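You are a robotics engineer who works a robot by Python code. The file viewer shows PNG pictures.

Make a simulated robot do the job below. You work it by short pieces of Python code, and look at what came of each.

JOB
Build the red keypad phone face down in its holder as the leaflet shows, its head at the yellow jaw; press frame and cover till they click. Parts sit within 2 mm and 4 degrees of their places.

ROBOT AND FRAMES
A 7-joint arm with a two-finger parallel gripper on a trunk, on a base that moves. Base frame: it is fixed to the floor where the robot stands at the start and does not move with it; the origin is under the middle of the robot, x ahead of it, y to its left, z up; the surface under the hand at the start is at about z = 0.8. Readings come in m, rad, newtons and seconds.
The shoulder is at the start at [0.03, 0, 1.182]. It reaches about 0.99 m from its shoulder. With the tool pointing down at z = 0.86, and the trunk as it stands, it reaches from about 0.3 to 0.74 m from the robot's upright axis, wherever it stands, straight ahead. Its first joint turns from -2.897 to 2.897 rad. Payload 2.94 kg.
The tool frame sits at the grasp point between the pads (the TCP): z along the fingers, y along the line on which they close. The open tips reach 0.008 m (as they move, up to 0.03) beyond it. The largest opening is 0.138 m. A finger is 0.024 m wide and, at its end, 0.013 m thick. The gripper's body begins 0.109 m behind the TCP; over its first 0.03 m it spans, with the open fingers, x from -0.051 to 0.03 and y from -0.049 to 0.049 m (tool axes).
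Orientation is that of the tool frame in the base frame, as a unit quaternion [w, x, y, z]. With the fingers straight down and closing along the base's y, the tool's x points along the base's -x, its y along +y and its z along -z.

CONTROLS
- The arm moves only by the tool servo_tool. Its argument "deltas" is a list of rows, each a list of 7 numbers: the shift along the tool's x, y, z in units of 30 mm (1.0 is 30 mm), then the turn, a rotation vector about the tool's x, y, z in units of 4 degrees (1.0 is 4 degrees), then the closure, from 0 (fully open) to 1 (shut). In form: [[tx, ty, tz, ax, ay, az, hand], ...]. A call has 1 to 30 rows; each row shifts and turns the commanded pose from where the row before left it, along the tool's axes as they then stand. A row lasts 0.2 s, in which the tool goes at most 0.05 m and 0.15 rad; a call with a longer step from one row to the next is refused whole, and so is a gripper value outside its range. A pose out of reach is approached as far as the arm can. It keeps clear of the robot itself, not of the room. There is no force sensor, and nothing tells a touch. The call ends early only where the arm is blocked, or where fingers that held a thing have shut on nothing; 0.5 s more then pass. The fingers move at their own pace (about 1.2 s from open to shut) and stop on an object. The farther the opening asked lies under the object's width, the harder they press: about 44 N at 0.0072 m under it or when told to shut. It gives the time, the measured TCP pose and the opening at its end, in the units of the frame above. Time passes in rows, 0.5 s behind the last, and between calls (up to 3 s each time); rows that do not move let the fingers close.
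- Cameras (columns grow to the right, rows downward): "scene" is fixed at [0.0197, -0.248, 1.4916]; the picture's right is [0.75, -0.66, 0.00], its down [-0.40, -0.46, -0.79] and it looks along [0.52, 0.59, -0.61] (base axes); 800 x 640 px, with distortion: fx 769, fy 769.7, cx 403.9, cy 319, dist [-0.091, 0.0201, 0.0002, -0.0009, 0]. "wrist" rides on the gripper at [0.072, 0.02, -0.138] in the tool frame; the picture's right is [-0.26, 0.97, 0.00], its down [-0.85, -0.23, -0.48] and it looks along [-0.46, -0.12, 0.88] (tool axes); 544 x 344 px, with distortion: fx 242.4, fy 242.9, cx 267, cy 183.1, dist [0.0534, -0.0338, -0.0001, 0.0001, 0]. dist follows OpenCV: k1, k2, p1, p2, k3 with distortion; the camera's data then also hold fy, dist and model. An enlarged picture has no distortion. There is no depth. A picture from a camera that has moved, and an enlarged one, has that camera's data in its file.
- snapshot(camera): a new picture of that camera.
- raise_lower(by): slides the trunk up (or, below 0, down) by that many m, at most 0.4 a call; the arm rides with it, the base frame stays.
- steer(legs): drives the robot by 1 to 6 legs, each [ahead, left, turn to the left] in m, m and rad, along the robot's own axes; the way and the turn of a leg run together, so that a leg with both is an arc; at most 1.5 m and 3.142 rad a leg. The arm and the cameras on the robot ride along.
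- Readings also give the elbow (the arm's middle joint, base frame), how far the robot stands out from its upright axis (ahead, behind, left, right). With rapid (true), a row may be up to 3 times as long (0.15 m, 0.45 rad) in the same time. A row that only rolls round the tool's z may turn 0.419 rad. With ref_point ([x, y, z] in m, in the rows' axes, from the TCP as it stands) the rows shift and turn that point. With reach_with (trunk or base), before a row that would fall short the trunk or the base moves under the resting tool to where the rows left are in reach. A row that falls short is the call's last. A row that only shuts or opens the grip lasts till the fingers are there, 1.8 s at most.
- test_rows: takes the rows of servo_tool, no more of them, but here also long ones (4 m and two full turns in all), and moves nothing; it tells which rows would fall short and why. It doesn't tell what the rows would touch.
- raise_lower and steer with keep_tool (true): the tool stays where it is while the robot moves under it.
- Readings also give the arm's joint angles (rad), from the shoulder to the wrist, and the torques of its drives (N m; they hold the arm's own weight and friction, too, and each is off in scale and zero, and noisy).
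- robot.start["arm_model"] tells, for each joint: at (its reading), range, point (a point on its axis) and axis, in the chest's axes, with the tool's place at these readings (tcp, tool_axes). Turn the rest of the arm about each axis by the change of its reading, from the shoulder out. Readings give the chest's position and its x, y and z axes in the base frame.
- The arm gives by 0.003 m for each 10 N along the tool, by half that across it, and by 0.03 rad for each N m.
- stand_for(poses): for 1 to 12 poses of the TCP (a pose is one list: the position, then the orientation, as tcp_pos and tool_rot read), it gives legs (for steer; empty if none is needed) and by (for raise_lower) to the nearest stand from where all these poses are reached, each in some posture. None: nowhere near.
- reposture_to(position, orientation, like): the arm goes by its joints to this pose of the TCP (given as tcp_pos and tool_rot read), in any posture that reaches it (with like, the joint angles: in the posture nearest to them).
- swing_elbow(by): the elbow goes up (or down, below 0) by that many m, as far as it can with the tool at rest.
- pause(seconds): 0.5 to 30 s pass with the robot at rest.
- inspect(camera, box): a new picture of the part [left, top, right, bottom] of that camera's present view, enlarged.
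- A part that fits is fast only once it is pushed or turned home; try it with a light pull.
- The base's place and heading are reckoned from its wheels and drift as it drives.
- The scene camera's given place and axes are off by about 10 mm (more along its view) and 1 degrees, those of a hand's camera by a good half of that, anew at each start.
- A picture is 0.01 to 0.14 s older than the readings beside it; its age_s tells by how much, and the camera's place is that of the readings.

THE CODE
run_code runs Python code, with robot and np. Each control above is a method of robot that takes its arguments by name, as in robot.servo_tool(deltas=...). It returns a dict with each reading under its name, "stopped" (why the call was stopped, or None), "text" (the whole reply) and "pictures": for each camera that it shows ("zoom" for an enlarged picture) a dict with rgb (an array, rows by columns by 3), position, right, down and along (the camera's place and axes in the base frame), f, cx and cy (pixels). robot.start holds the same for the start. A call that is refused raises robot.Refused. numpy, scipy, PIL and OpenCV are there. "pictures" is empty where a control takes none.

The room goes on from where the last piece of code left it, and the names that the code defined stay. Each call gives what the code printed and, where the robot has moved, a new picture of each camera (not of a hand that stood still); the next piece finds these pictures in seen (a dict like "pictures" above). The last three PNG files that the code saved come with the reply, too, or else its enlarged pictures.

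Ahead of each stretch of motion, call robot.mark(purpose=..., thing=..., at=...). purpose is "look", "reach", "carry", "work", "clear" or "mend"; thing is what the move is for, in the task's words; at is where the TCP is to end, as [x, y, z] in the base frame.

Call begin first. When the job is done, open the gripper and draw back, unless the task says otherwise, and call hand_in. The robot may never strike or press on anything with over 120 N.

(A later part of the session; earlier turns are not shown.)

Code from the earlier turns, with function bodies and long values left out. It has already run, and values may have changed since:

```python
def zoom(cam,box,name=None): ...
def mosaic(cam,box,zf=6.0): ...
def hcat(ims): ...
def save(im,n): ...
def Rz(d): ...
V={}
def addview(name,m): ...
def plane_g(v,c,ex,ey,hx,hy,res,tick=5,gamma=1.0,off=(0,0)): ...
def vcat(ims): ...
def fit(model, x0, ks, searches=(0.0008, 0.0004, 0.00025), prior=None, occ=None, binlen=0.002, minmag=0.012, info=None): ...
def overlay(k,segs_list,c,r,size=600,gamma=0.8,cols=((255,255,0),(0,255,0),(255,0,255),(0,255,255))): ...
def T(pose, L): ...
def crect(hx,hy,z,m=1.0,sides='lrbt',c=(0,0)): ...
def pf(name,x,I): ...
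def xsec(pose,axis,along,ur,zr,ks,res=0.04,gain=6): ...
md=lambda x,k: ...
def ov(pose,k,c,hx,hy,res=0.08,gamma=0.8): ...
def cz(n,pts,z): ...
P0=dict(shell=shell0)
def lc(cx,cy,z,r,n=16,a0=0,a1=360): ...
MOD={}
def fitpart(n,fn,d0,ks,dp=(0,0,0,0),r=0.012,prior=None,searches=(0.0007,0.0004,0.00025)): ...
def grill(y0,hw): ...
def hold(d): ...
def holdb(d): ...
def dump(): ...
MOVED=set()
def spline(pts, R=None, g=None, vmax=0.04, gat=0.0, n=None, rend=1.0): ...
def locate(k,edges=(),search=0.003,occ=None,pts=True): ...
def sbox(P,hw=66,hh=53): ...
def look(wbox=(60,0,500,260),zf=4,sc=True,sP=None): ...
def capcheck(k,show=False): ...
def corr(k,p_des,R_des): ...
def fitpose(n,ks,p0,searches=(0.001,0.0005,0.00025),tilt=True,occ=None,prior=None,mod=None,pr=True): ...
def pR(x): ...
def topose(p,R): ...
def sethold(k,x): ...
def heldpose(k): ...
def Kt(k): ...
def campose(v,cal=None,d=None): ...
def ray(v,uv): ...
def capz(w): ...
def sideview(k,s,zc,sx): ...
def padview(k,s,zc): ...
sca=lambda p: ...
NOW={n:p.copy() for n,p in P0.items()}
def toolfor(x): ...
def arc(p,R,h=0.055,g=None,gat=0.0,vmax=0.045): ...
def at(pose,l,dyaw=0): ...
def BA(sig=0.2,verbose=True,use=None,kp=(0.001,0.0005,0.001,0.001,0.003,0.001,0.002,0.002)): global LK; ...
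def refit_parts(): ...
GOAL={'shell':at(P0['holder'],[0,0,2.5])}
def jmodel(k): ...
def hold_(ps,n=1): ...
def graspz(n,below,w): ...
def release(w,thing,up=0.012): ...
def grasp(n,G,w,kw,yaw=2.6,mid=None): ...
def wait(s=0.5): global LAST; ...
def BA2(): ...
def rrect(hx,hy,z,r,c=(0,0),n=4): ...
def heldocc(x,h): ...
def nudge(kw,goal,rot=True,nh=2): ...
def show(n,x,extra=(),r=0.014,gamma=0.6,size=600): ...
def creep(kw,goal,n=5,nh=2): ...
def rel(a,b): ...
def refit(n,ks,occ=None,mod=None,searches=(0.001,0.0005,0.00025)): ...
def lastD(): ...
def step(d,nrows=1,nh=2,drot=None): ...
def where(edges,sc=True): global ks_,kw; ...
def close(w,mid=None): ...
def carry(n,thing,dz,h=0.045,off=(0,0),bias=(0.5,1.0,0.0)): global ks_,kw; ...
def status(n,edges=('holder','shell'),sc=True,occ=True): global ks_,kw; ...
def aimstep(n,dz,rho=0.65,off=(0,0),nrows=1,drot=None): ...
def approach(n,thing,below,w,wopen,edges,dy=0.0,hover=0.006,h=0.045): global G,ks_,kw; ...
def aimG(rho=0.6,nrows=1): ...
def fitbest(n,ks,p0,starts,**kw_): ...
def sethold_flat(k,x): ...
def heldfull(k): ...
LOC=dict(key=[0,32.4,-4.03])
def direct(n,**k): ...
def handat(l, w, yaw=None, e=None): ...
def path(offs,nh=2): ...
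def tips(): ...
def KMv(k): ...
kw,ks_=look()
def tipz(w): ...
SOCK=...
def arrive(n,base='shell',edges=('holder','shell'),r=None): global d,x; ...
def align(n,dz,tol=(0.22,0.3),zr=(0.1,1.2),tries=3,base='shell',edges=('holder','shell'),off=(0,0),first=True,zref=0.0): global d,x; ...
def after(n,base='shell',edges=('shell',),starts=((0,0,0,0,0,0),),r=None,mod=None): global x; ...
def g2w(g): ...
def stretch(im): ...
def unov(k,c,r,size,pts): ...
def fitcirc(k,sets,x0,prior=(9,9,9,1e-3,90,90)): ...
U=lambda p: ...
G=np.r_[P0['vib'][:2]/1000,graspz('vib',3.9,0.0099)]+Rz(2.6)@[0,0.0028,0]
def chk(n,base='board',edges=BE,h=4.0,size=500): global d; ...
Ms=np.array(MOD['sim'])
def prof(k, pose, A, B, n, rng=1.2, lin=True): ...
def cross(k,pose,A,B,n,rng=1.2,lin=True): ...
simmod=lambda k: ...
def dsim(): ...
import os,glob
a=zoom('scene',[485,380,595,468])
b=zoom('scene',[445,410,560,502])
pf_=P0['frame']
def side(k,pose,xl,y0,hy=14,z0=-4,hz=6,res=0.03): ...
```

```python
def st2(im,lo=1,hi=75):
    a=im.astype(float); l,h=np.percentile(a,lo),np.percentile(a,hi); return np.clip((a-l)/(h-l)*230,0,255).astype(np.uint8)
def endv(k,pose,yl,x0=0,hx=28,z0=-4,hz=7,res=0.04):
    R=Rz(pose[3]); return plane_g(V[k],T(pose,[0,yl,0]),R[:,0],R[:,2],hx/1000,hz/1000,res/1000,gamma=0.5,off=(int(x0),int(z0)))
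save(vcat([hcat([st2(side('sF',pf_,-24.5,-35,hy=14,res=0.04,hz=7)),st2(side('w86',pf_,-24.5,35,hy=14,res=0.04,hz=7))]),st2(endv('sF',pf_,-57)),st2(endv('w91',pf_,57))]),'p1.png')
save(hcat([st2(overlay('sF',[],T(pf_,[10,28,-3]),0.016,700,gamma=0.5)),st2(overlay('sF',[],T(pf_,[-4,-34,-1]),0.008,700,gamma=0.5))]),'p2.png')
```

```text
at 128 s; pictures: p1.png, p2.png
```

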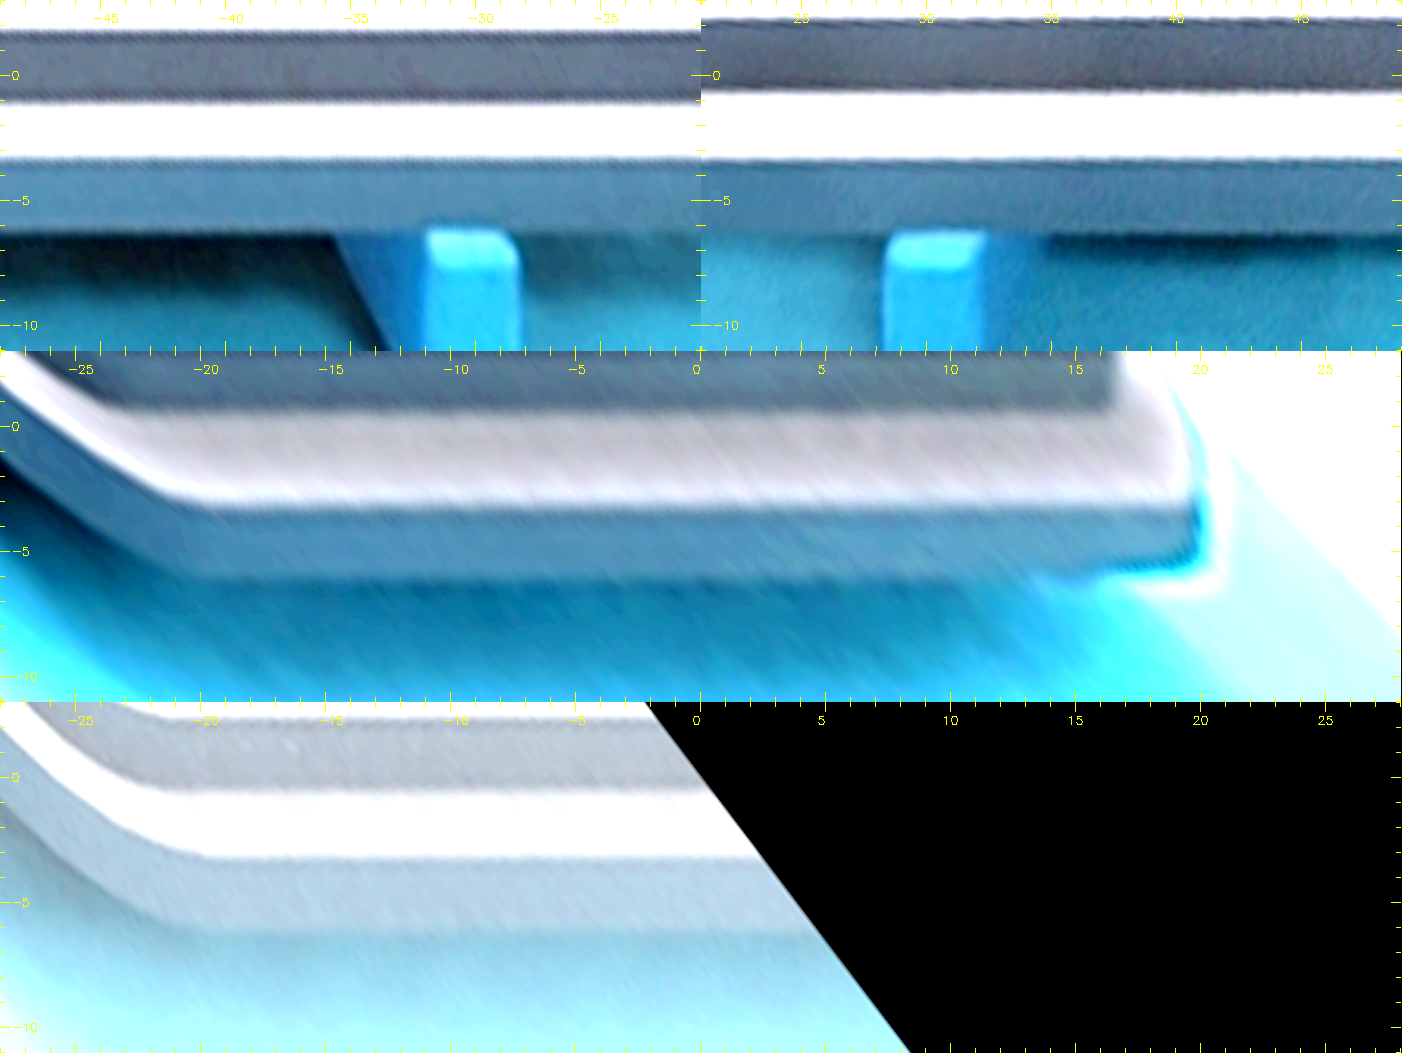

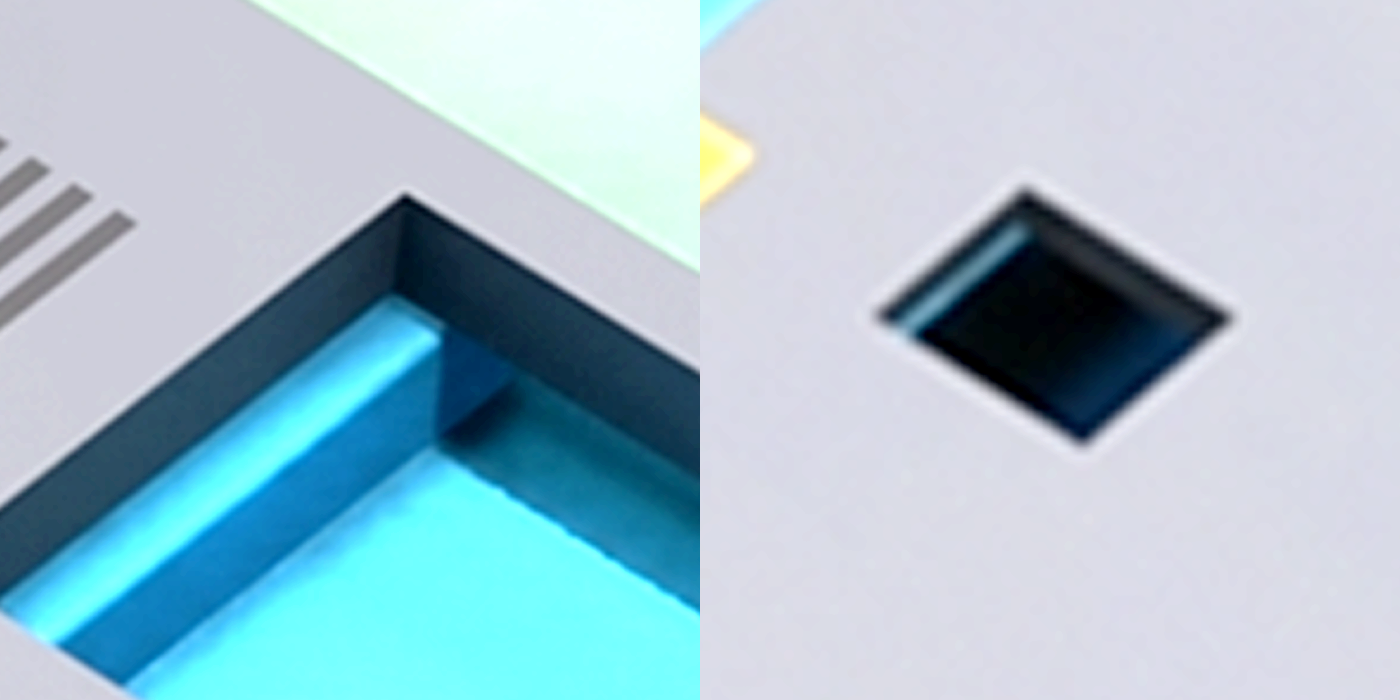

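```python
EM=np.array([-0.2,-0.4,-0.9])
approach('frame','frame',7.0,0.049,0.058,['frame','cover'],dy=0.0,hover=0.0,h=0.04)
```

```text
t 130.7 stopped None tcp [0.6128 0.1512 0.8415] meas-cmd mm [ 1.54  1.71 -0.36] rot err deg [ 0.   -0.06 -0.12] w 0.0575
w100 pts 6 med 0.12 edges 280 0.09 | tcp [612.42 150.3  842.61] rot [ 0.02 -0.15  2.52] | true-cmd [1.16 0.81 0.75] [ 0.02 -0.05 -0.03] tip z 813.14
w100 caps dy,dz: (-1,0) -0.14 0.00 | (-1,1) -0.14 -0.02 | (1,0) 0.15 -0.03 | (1,1) 0.16 -0.01
s100 caps dy,dz: (-1,0) -0.25 -0.02 | (-1,1) -0.20 -0.05 | (1,0) -0.01 -0.06 | (1,1) -0.01 -0.08
off grasp [1.36 1.21 1.65]
at 131 s; pictures: scene, wrist, p1.png
```

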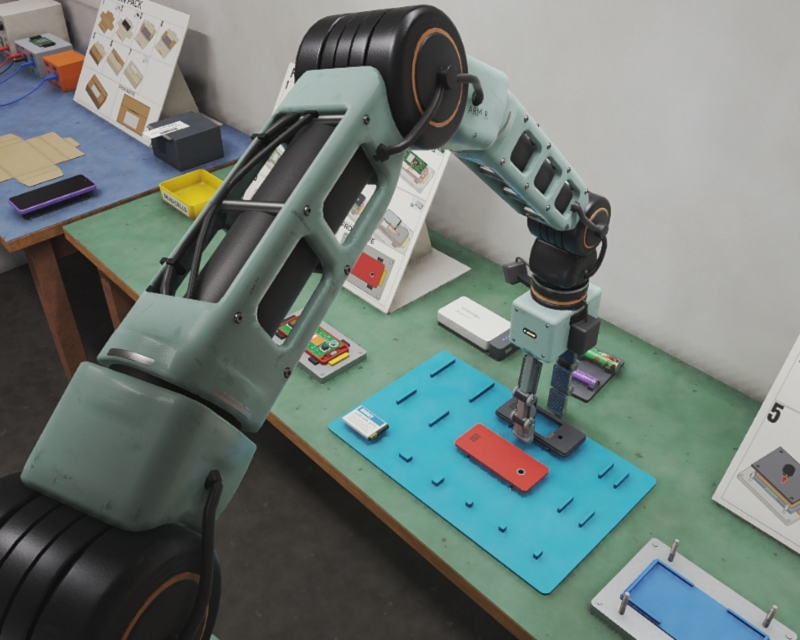

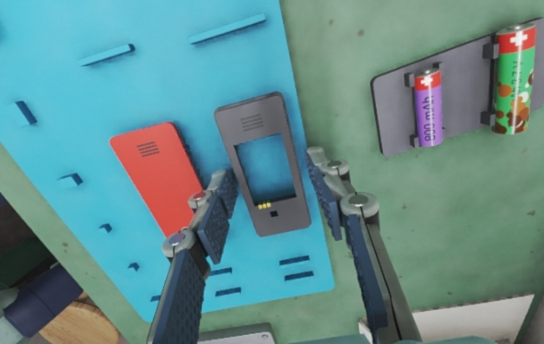

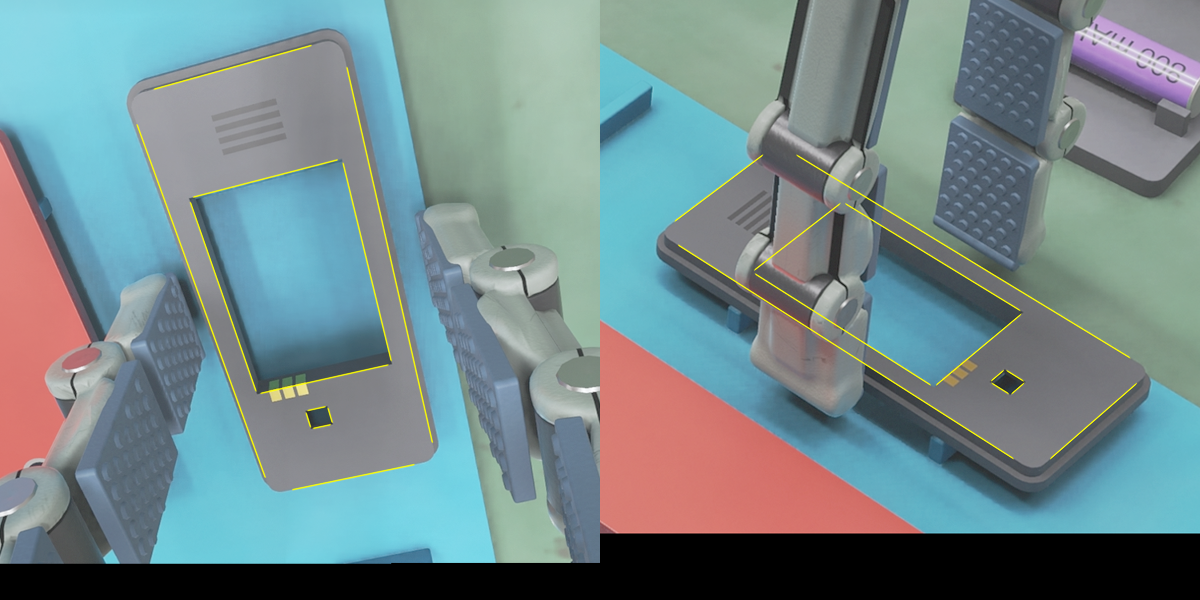

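```python
step([-1.1,-0.9,-1.45],1,nh=2)
p,R=where(['frame','cover']); d=(p-G)*1000; print('off grasp',d.round(2)); show('frame',NOW['frame'],r=0.07,size=400)
```

```text
step [-1.1  -0.9  -1.45] [0. 0. 0.]
t 131.4 stopped None tcp [0.6112 0.1495 0.839 ] meas-cmd mm [ 1.04  0.91 -1.41] rot err deg [ 0.   -0.06 -0.12] w 0.0575
tau [-0.16, -23.33, -2.73, -6.69, -0.14, -0.07, -0.09]
w101 pts 8 med 0.09 edges 280 0.08 | tcp [611.44 149.07 839.84] rot [ 0.   -0.15  2.5 ] | true-cmd [ 1.28  0.48 -0.58] [ 0.01 -0.05 -0.05] tip z 810.36
s101 caps dy,dz: (-1,0) -0.18 0.03 | (-1,1) -0.16 -0.02 | (1,0) 0.11 -0.02 | (1,1) 0.04 -0.01
off grasp [ 0.38 -0.02 -1.13]
at 131 s; pictures: scene, wrist, p1.png
```

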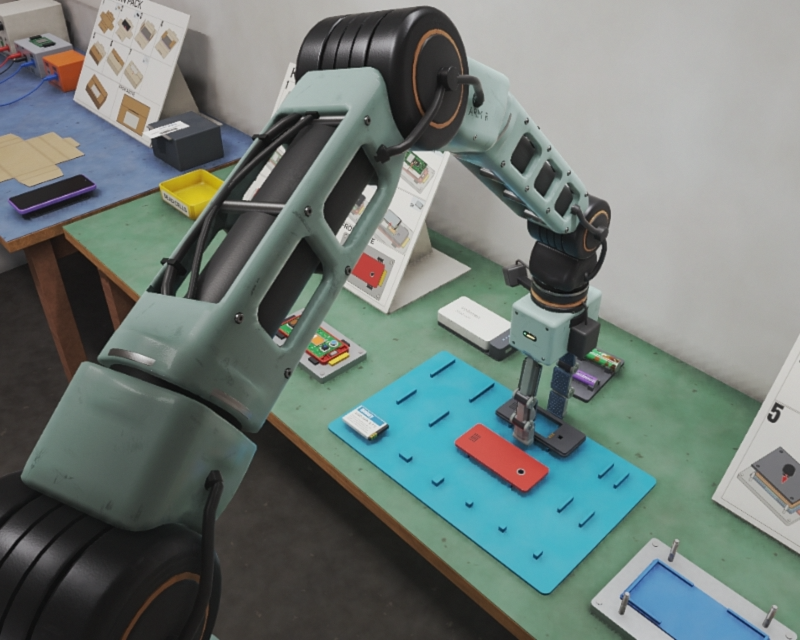

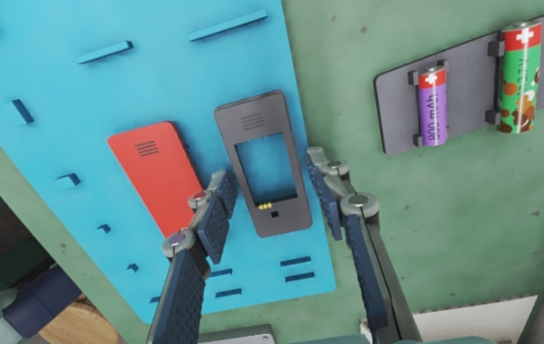

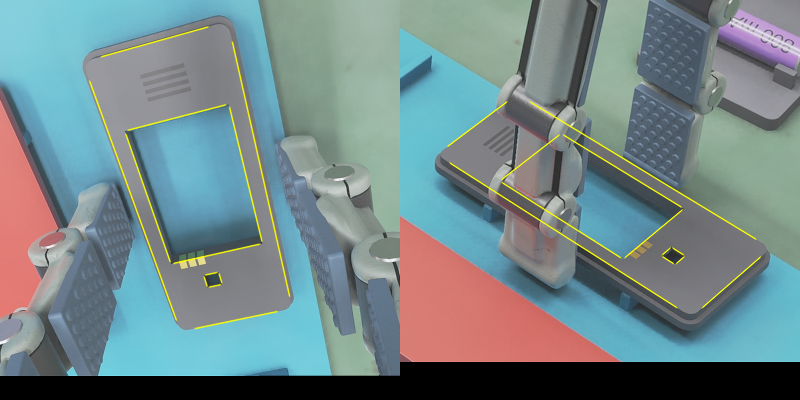

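```python
close(0.043,mid=0.052); MOVED.add('frame')
p,R=where(['cover'])
x=fitbest('frame',[kw,ks_],P0['frame'],[(0.35,0,0,0,0,0),(0,0,0,0,0,0)])
show('frame',x,r=0.07,size=600); sethold_flat(kw,x)
```

```text
t 132.8 stopped None tcp [0.6112 0.1495 0.8391] meas-cmd mm [ 1.04  0.91 -1.31] rot err deg [ 0.   -0.06 -0.12] w 0.0488
w102 pts 7 med 0.11 edges 56 0.05 | tcp [611.33 149.03 839.89] rot [ 0.03 -0.2   2.5 ] | true-cmd [ 1.17  0.44 -0.53] [ 0.03 -0.1  -0.05] tip z 809.99
s102 caps dy,dz: (-1,0) 0.27 -0.06 | (-1,1) 0.28 -0.13 | (1,0) -0.32 -0.08 | (1,1) -0.41 -0.12
[611.4  149.06 818.2    2.5    0.05  -0.22] {'w102': 301, 's102': 179} 0.1 458
[611.4  149.06 818.2    2.5    0.05  -0.22] {'w102': 301, 's102': 179} 0.1 458
in hand: offset (x,y,z like base) mm [ -0.01   0.02 -21.69] top above tips 8.21 rot [ 0.03 -0.02  0.  ]
at 133 s; pictures: scene, wrist, p1.png
```

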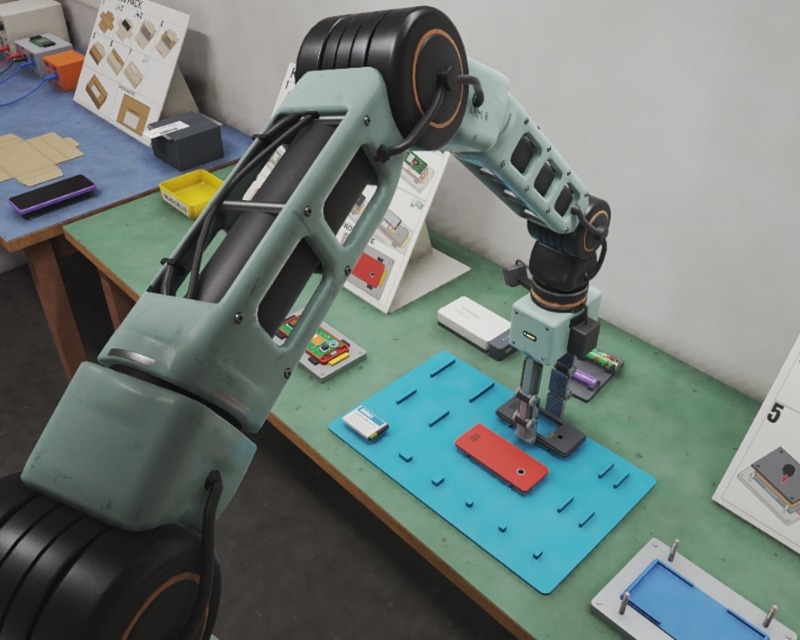

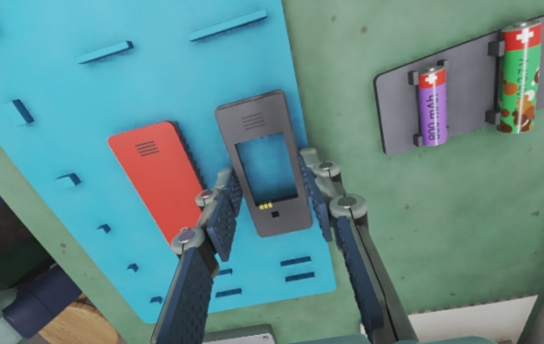

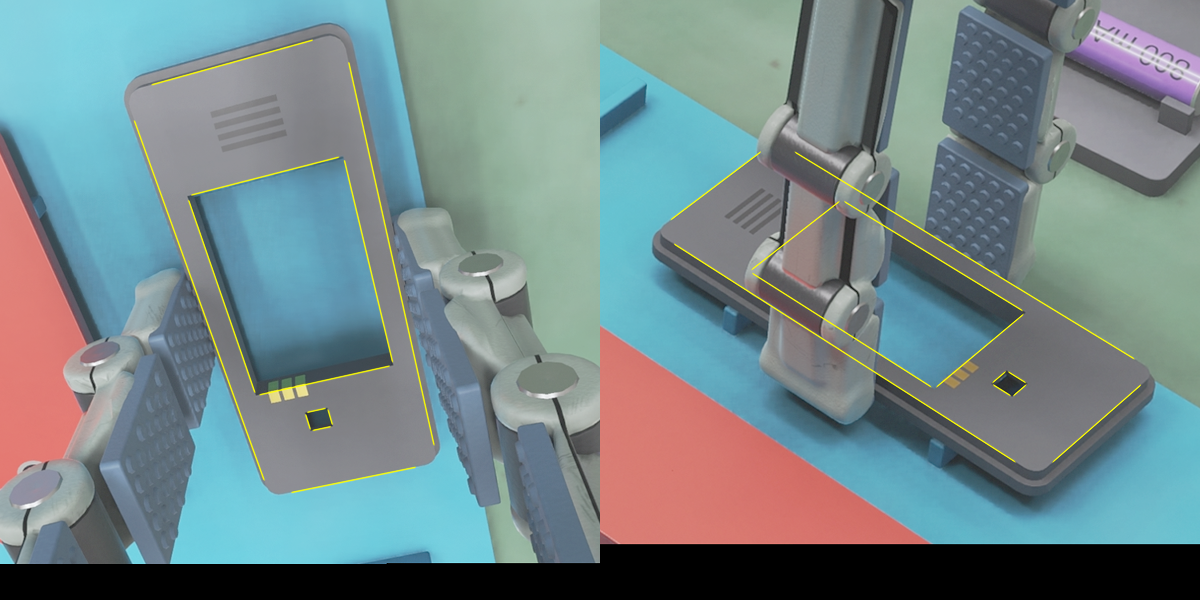

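```python
LOC['frame']=np.array([0,0,6.27]); NOW['shell']=np.array([500.89,486.33,818.97,1.11]); GOAL['frame']=at(NOW['shell'],LOC['frame'])
carry('frame','frame',4.3,h=0.04,bias=(0.0,-0.3,-0.7))
def chkf(n,size=600):
    global x,d
    where(['holder']); x=fitpose(n,[kw,ks_],heldfull(kw),(0.0008,0.0004,0.0002)); d=rel(x,GOAL[n]); print('pred',heldfull(kw).round(2)); print('=== off',d,'tilt',x[4:].round(2)); tips()
    show(n,x,[T(NOW['shell'],MOD['shell'])],r=0.068,size=size,gamma=0.7); return d
d=chkf('frame',800)
```

```text
t 135.9 stopped None tcp [0.5018 0.4864 0.8523] meas-cmd mm [ 0.9  -0.21  0.37] rot err deg [-0.    0.16  0.19] w 0.0488
tau [-0.13, -26.03, -2.53, -7.79, -0.15, -0.06, -0.11]
w103 pts 14 med 0.24 edges 54 0.21 | tcp [501.48 486.35 851.81] rot [0.09 0.16 1.43] | true-cmd [ 0.59 -0.26 -0.11] [0.09 0.17 0.33] tip z 821.92
s103 caps dy,dz: (-1,0) 0.29 -0.01 | (-1,1) 0.33 -0.08 | (1,0) -0.25 0.01 | (1,1) -0.33 -0.05
w103 pts 14 med 0.22 edges 54 0.21 | tcp [501.48 486.35 851.81] rot [0.09 0.17 1.43] | true-cmd [ 0.58 -0.25 -0.12] [0.09 0.17 0.33] tip z 821.91
s103 caps dy,dz: (-1,0) 0.29 -0.00 | (-1,1) 0.35 -0.07 | (1,0) -0.25 0.01 | (1,1) -0.34 -0.04
frame [501.41 486.43 830.07   1.43   0.08   0.27] sd [0.   0.01 0.01 0.01 0.01 0.03] {'w103': 298, 's103': 199} med 0.08 inl 0.94
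pred [501.41 486.41 830.12   1.44   0.12   0.14]
=== off [0.52 0.09 4.83 0.32] tilt [0.08 0.27]
tips in shell [0.5  0.06 2.94]
at 136 s; pictures: scene, wrist, p1.png
```

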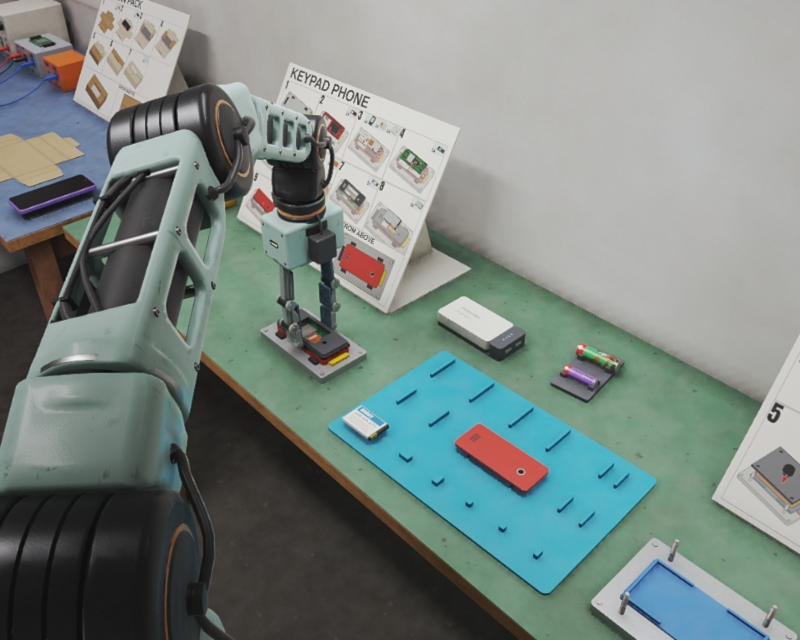

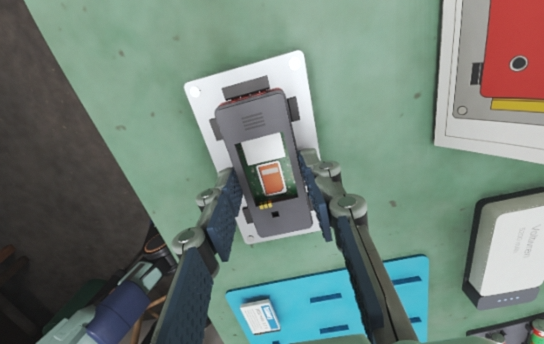

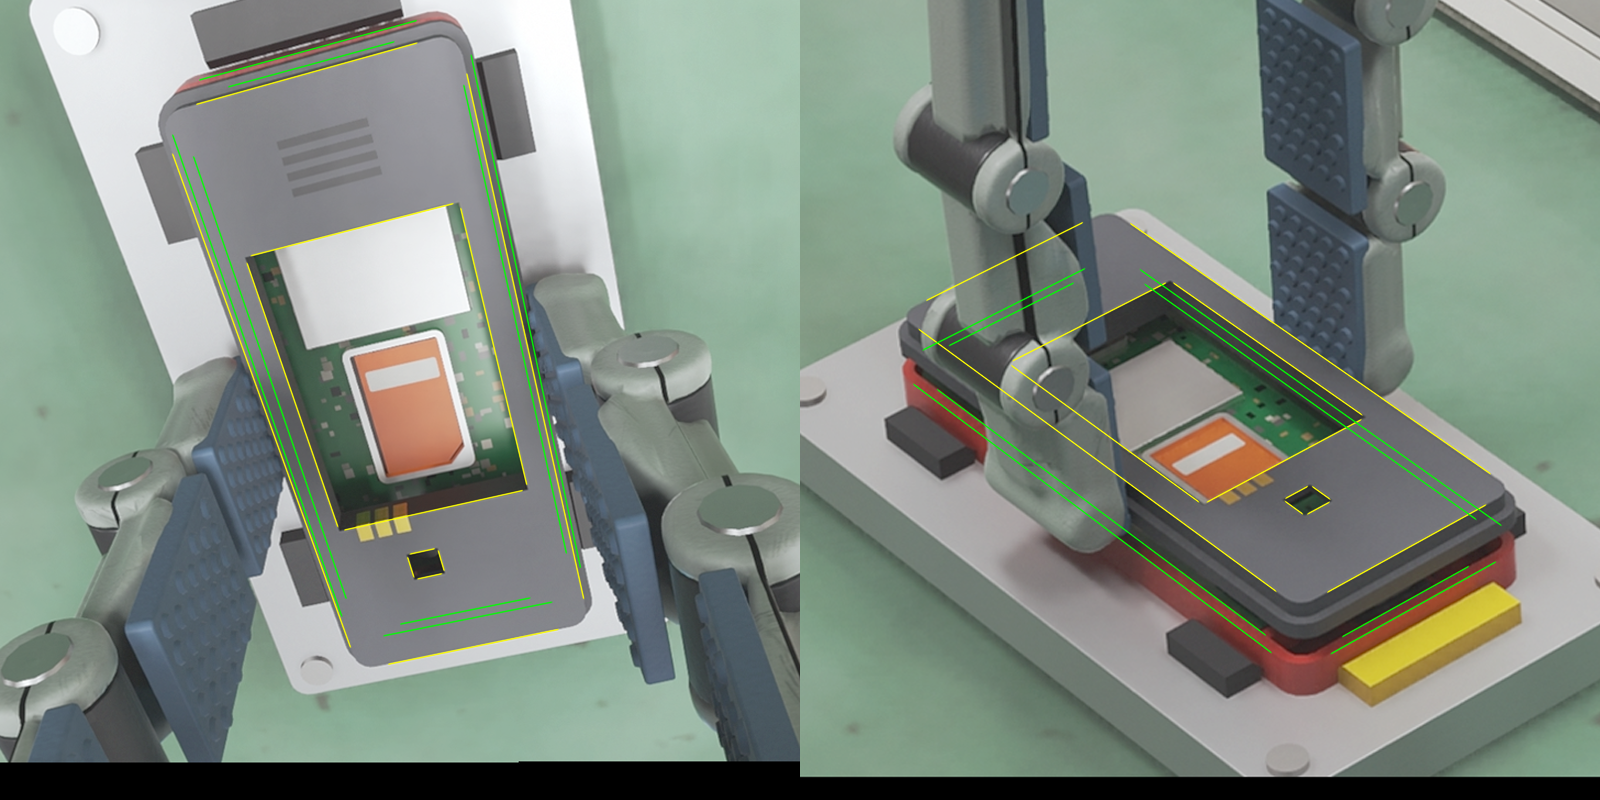

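```python
step([-0.6,-0.1,-4.9],2,nh=2,drot=[-0.05,-0.2,-0.33]); d=chkf('frame',800)
```

```text
step [-0.6 -0.1 -4.9] [-0.05 -0.2  -0.33]
t 136.8 stopped None tcp [0.4997 0.4867 0.8477] meas-cmd mm [-0.6   0.19  0.67] rot err deg [0.05 0.04 0.03] w 0.0488
tau [-1.23, -23.53, -2.16, -7.21, 0.0, 0.21, -0.06]
w104 pts 13 med 0.24 edges 71 0.09 | tcp [499.53 486.13 848.31] rot [ 0.07 -0.17  0.87] | true-cmd [-0.76 -0.38  1.28] [0.13 0.03 0.09] tip z 818.41
s104 caps dy,dz: (-1,0) 0.83 0.17 | (-1,1) 0.88 0.11 | (1,0) 0.27 0.26 | (1,1) 0.28 0.15
frame [499.58 486.24 826.74   0.88   0.22  -0.78] sd [0.   0.01 0.01 0.01 0.02 0.04] {'w104': 299, 's104': 189} med 0.18 inl 0.84
pred [499.59 486.18 826.62   0.87   0.1   -0.19]
=== off [-1.31 -0.06  1.5  -0.23] tilt [ 0.22 -0.78]
tips in shell [-1.27 -0.14 -0.56]
at 137 s; pictures: scene, wrist, p1.png
```

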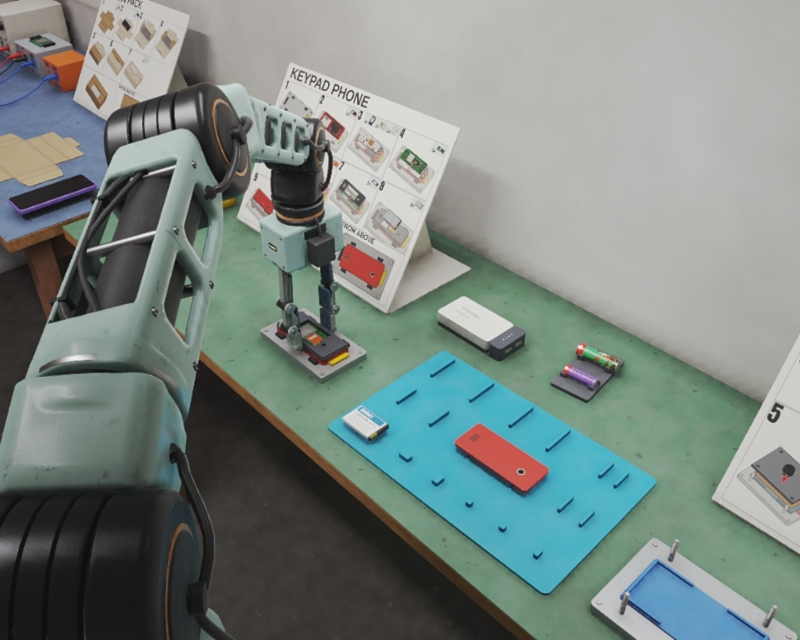

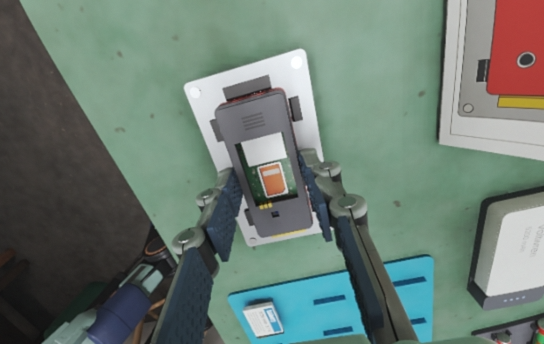

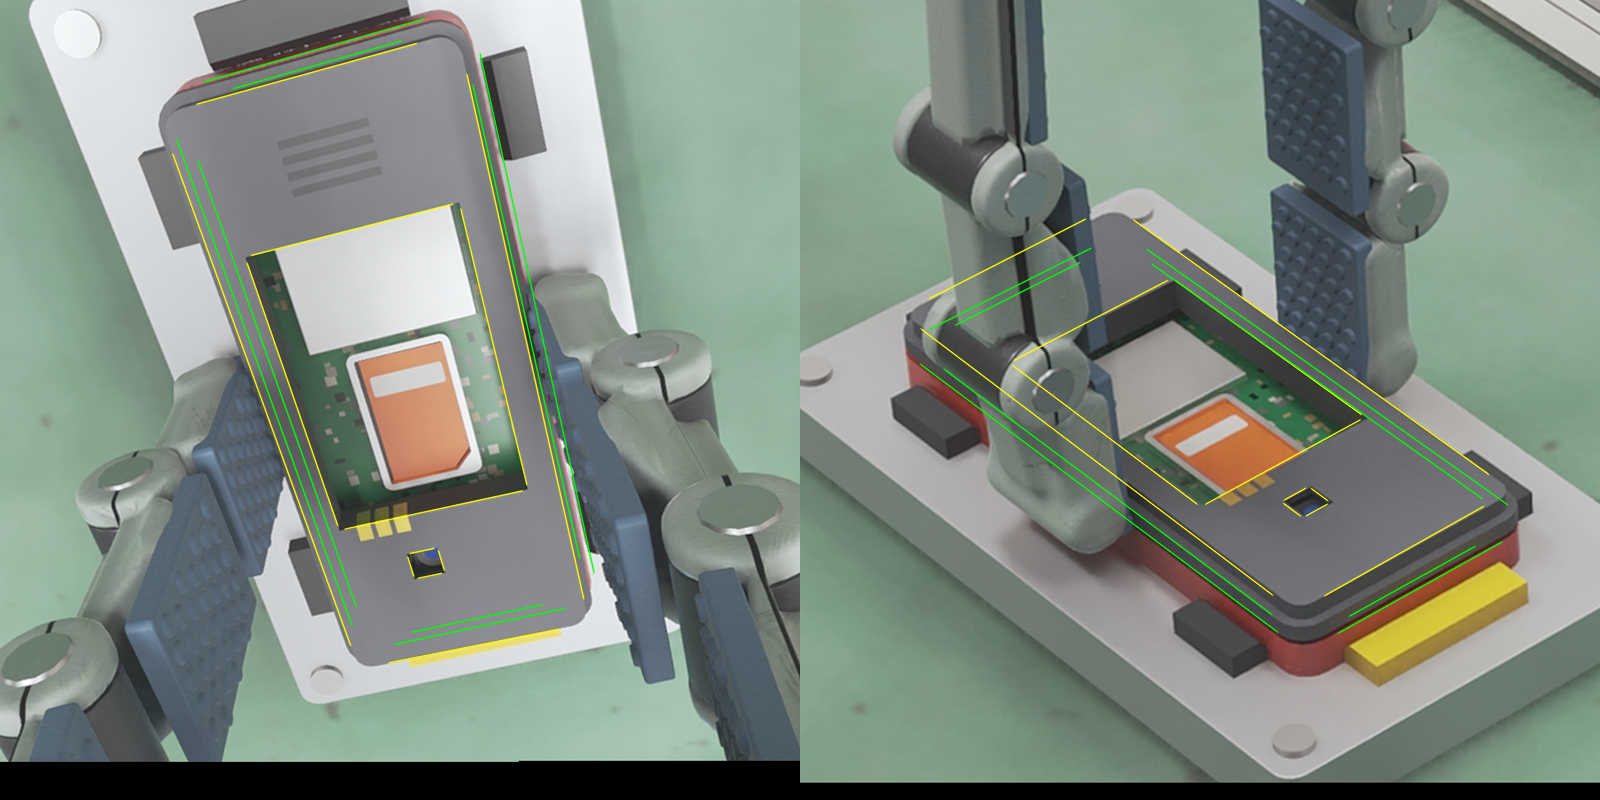

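```python
SIMS=np.array(SOCK[8:16],float)
def boardnow(ks=None):
    xb=fitpose('board',ks or [kw,ks_],NOW['board'],(0.001,0.0005,0.00025),mod=SIMS,prior=[3,3,3,1,0.3,0.3]); return xb
xb=fitbest('board',[kw],NOW['board'],[(0,0,0,0,0,0),(-0.7,0,0,0,0,0)],mod=SIMS)
for k in (kw,ks_):
    fitpose('board',[k],np.r_[xb[:2],817.78,1.1],(0.001,0.0005,0.00025),mod=SIMS,prior=[3,3,.01,1,0.01,0.01])
    fitpose('frame',[k],heldfull(kw),(0.0008,0.0004,0.0002),prior=[3,3,.01,1,0.01,0.01])
sh=NOW['shell']
save(vcat([hcat([side(ks_,sh,-24.5,-28,hy=14,res=0.04,hz=8,z0=1),side(ks_,sh,-24.5,42,hy=14,res=0.04,hz=8,z0=1)]),endv(ks_,sh,-57,z0=1,hz=8),endv(kw,sh,57,z0=1,hz=8)]),'p1.png')
```

```text
[501.84 492.14 817.75   1.02   0.03   0.09] {'w104': 72} 0.08 61
[500.51 492.24 818.02   1.05   0.16  -0.06] {'w104': 88} 0.06 88
board [500.48 492.13 817.78   1.07   0.     0.  ] sd [0.02 0.01 0.01 0.07 0.01 0.01] {'w104': 88} med 0.06 inl 1.0
frame [499.59 486.22 826.62   0.86   0.1   -0.2 ] sd [0.   0.01 0.01 0.01 0.01 0.01] {'w104': 299} med 0.09 inl 0.95
board [500.53 491.98 817.78   1.09  -0.    -0.  ] sd [0.03 0.03 0.01 0.13 0.01 0.01] {'s104': 69} med 0.09 inl 0.97
frame [499.92 485.98 826.62   0.93   0.09  -0.18] sd [0.01 0.02 0.01 0.02 0.01 0.01] {'s104': 201} med 0.14 inl 0.96
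at 137 s; pictures: p1.png
```

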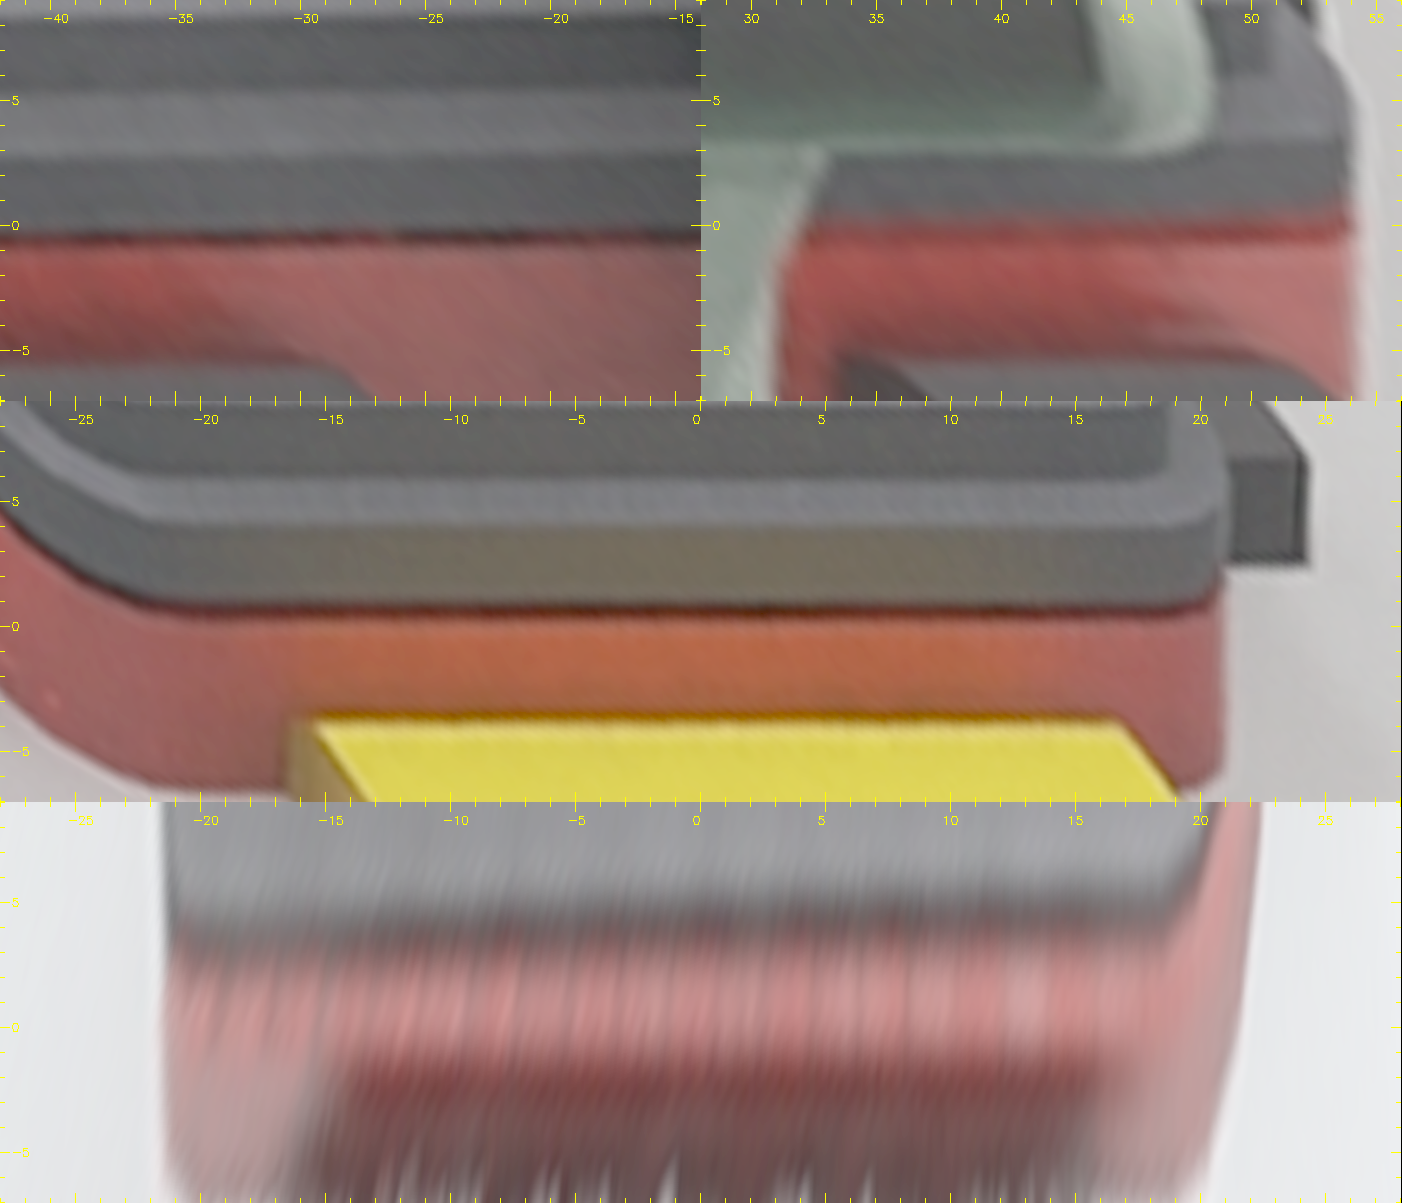

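```python
NOW['board']=np.array([500.49,492.1,817.78,1.08]); BIS=np.array([0.48,5.6])
def shellfromboard():
    best=None
    for s in ((0,0),(0.5,0),(-0.5,0),(0,0.5),(0,-0.5),(0.5,0.5)):
        I={}; xb=fit(lambda x,k:T(x,SIMS),np.r_[NOW['board'][:2]+s,NOW['board'][2:],0,0],[kw],(0.0006,0.0004,0.00025),info=I,binlen=0.0015,minmag=0.025,prior=[3,3,.01,1,.01,.01]); sc=sum(I['n'].values())*I['inl']
        if best is None or sc>best[0]: best=(sc,xb)
    NOW['board']=best[1][:4].copy(); NOW['shell']=np.r_[T(NOW['board'],[*-BIS,1.19])*1000,NOW['board'][3]]; print('board',NOW['board'].round(2),round(best[0]),'shell',NOW['shell'].round(2))
step([0.65,0.45,-0.9],1,nh=3)
where(['holder']); shellfromboard(); GOAL['frame']=at(NOW['shell'],LOC['frame']); d=chkf('frame',500)
def seam(name='p2.png',z0=1,hz=8):
    sh=NOW['shell']; save(vcat([hcat([side(ks_,sh,-24.5,-28,hy=14,res=0.04,hz=hz,z0=z0),side(ks_,sh,-24.5,42,hy=14,res=0.04,hz=hz,z0=z0)]),endv(ks_,sh,-57,z0=z0,hz=hz)]),name)
seam()
```

```text
step [ 0.65  0.45 -0.9 ] [0. 0. 0.]
t 137.7 stopped None tcp [0.4999 0.4871 0.8475] meas-cmd mm [-1.05  0.14  1.37] rot err deg [-0.03  0.12  0.03] w 0.0488
tau [-0.58, -23.06, -2.07, -7.12, 0.03, -0.43, -0.13]
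w105 pts 13 med 0.18 edges 72 0.09 | tcp [499.68 486.46 848.14] rot [-0.03 -0.14  0.82] | true-cmd [-1.27 -0.5   2.01] [0.02 0.06 0.04] tip z 818.24
s105 caps dy,dz: (-1,0) 0.22 -0.11 | (-1,1) 0.28 -0.18 | (1,0) -0.40 -0.12 | (1,1) -0.41 -0.18
board [500.6  492.37 817.78   1.07] 88 shell [500.22 486.76 818.97   1.07]
w105 pts 13 med 0.21 edges 72 0.09 | tcp [499.68 486.47 848.14] rot [-0.03 -0.13  0.82] | true-cmd [-1.27 -0.49  2.01] [0.02 0.07 0.04] tip z 818.24
s105 caps dy,dz: (-1,0) 0.21 -0.11 | (-1,1) 0.23 -0.16 | (1,0) -0.40 -0.13 | (1,1) -0.41 -0.17
frame [499.72 486.53 826.44   0.81  -0.05  -0.06] sd [0.   0.01 0.01 0.01 0.01 0.03] {'w105': 297, 's105': 201} med 0.11 inl 0.96
pred [499.72 486.48 826.45   0.82  -0.    -0.16]
=== off [-0.51 -0.22  1.2  -0.26] tilt [-0.05 -0.06]
tips in shell [-0.48 -0.31 -0.73]
at 138 s; pictures: scene, wrist, p1.png, p2.png
```

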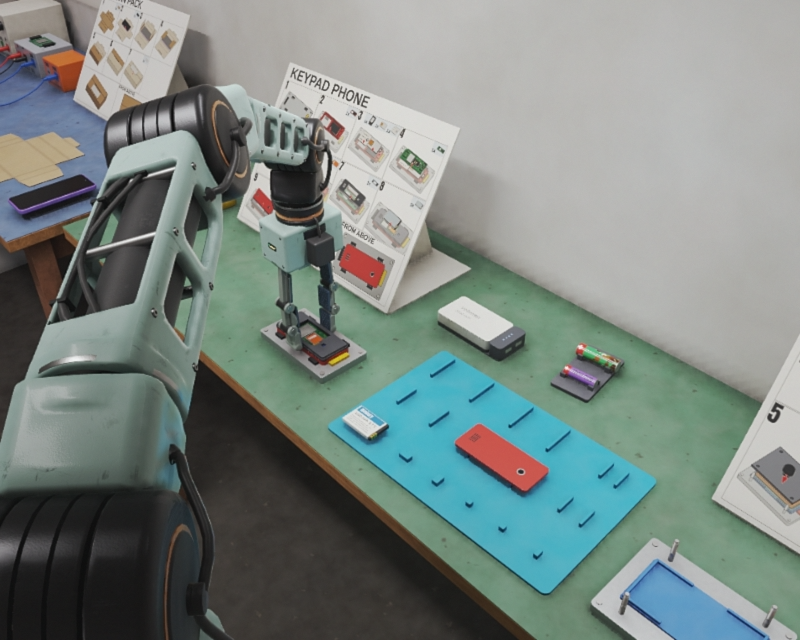

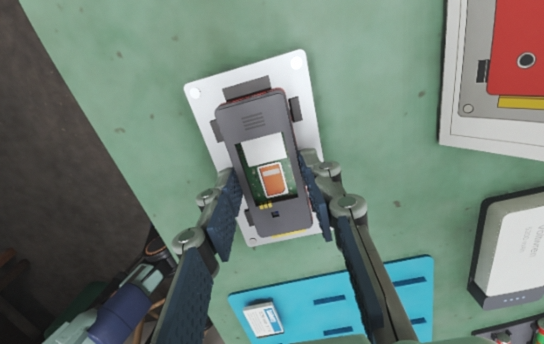

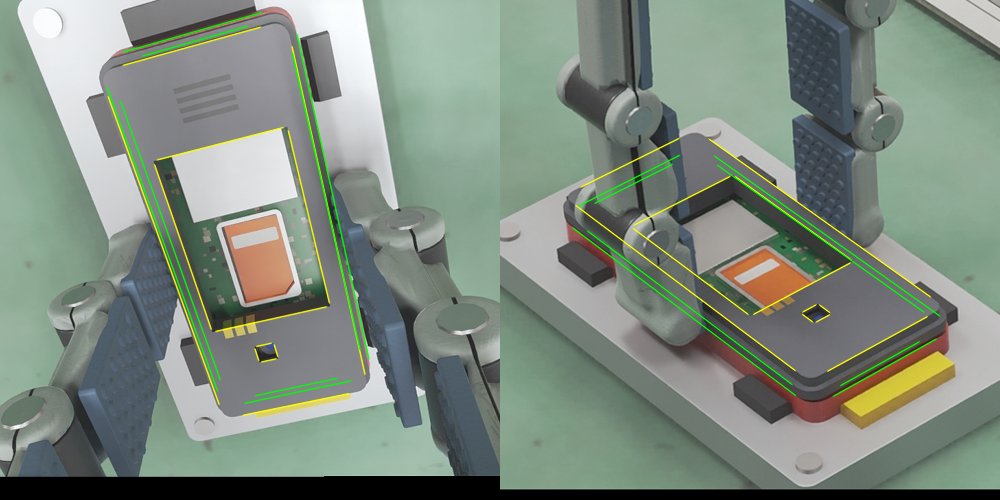

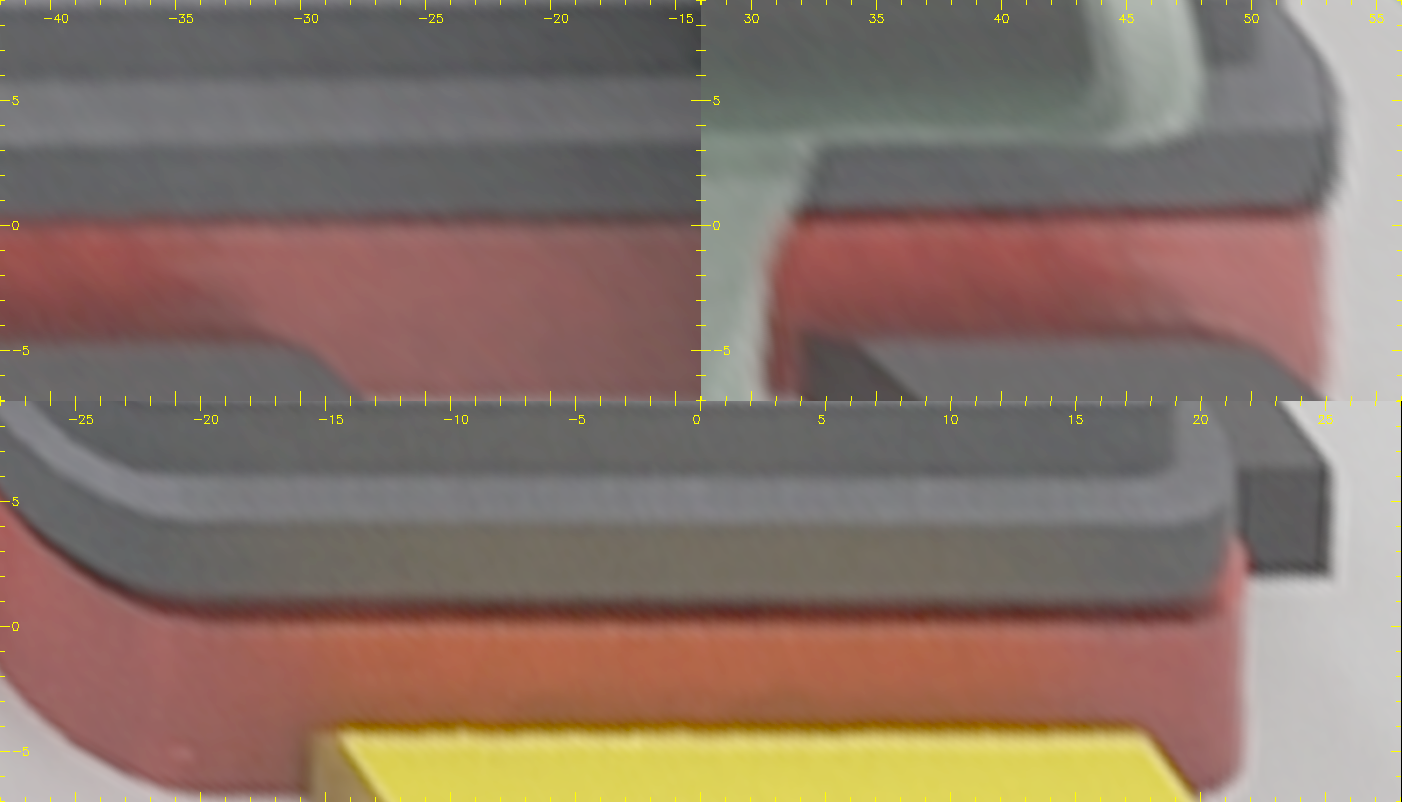

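```python
step([1.6,0.0,-0.2],2,nh=2)
def chk2(n,size=500):
    global x,d
    where(['holder']); shellfromboard(); GOAL[n]=at(NOW['shell'],LOC[n])
    x=fitpose(n,[kw,ks_],heldfull(kw),(0.0008,0.0004,0.0002)); d=rel(x,GOAL[n]); print('pred',heldfull(kw).round(2)); print('=== off',d,'tilt',x[4:].round(2)); tips(); seam('p1.png'); return d
d=chk2('frame')
```

```text
step [ 1.6  0.  -0.2] [0. 0. 0.]
t 138.6 stopped None tcp [0.5019 0.4874 0.849 ] meas-cmd mm [-0.65  0.44  3.07] rot err deg [0.13 0.44 0.03] w 0.0488
tau [0.55, -23.01, -2.58, -7.18, -0.29, -0.62, -0.08]
w106 pts 13 med 0.18 edges 73 0.11 | tcp [501.06 487.26 847.94] rot [0.05 0.16 0.89] | true-cmd [-1.48  0.3   2.01] [0.1  0.36 0.12] tip z 818.04
s106 caps dy,dz: (-1,0) 0.21 -0.12 | (-1,1) 0.27 -0.20 | (1,0) -0.35 -0.07 | (1,1) -0.39 -0.14
board [501.03 492.58 817.78   1.32] 88 shell [500.68 486.97 818.97   1.32]
frame [500.99 487.36 826.27   0.89   0.04   0.25] sd [0.   0.01 0.01 0.01 0.01 0.03] {'w106': 298, 's106': 200} med 0.11 inl 0.96
pred [501.   487.3  826.25   0.9    0.08   0.14]
=== off [ 0.33  0.38  1.03 -0.43] tilt [0.04 0.25]
tips in shell [ 0.31  0.3  -0.93]
at 139 s; pictures: scene, wrist, p1.png
```

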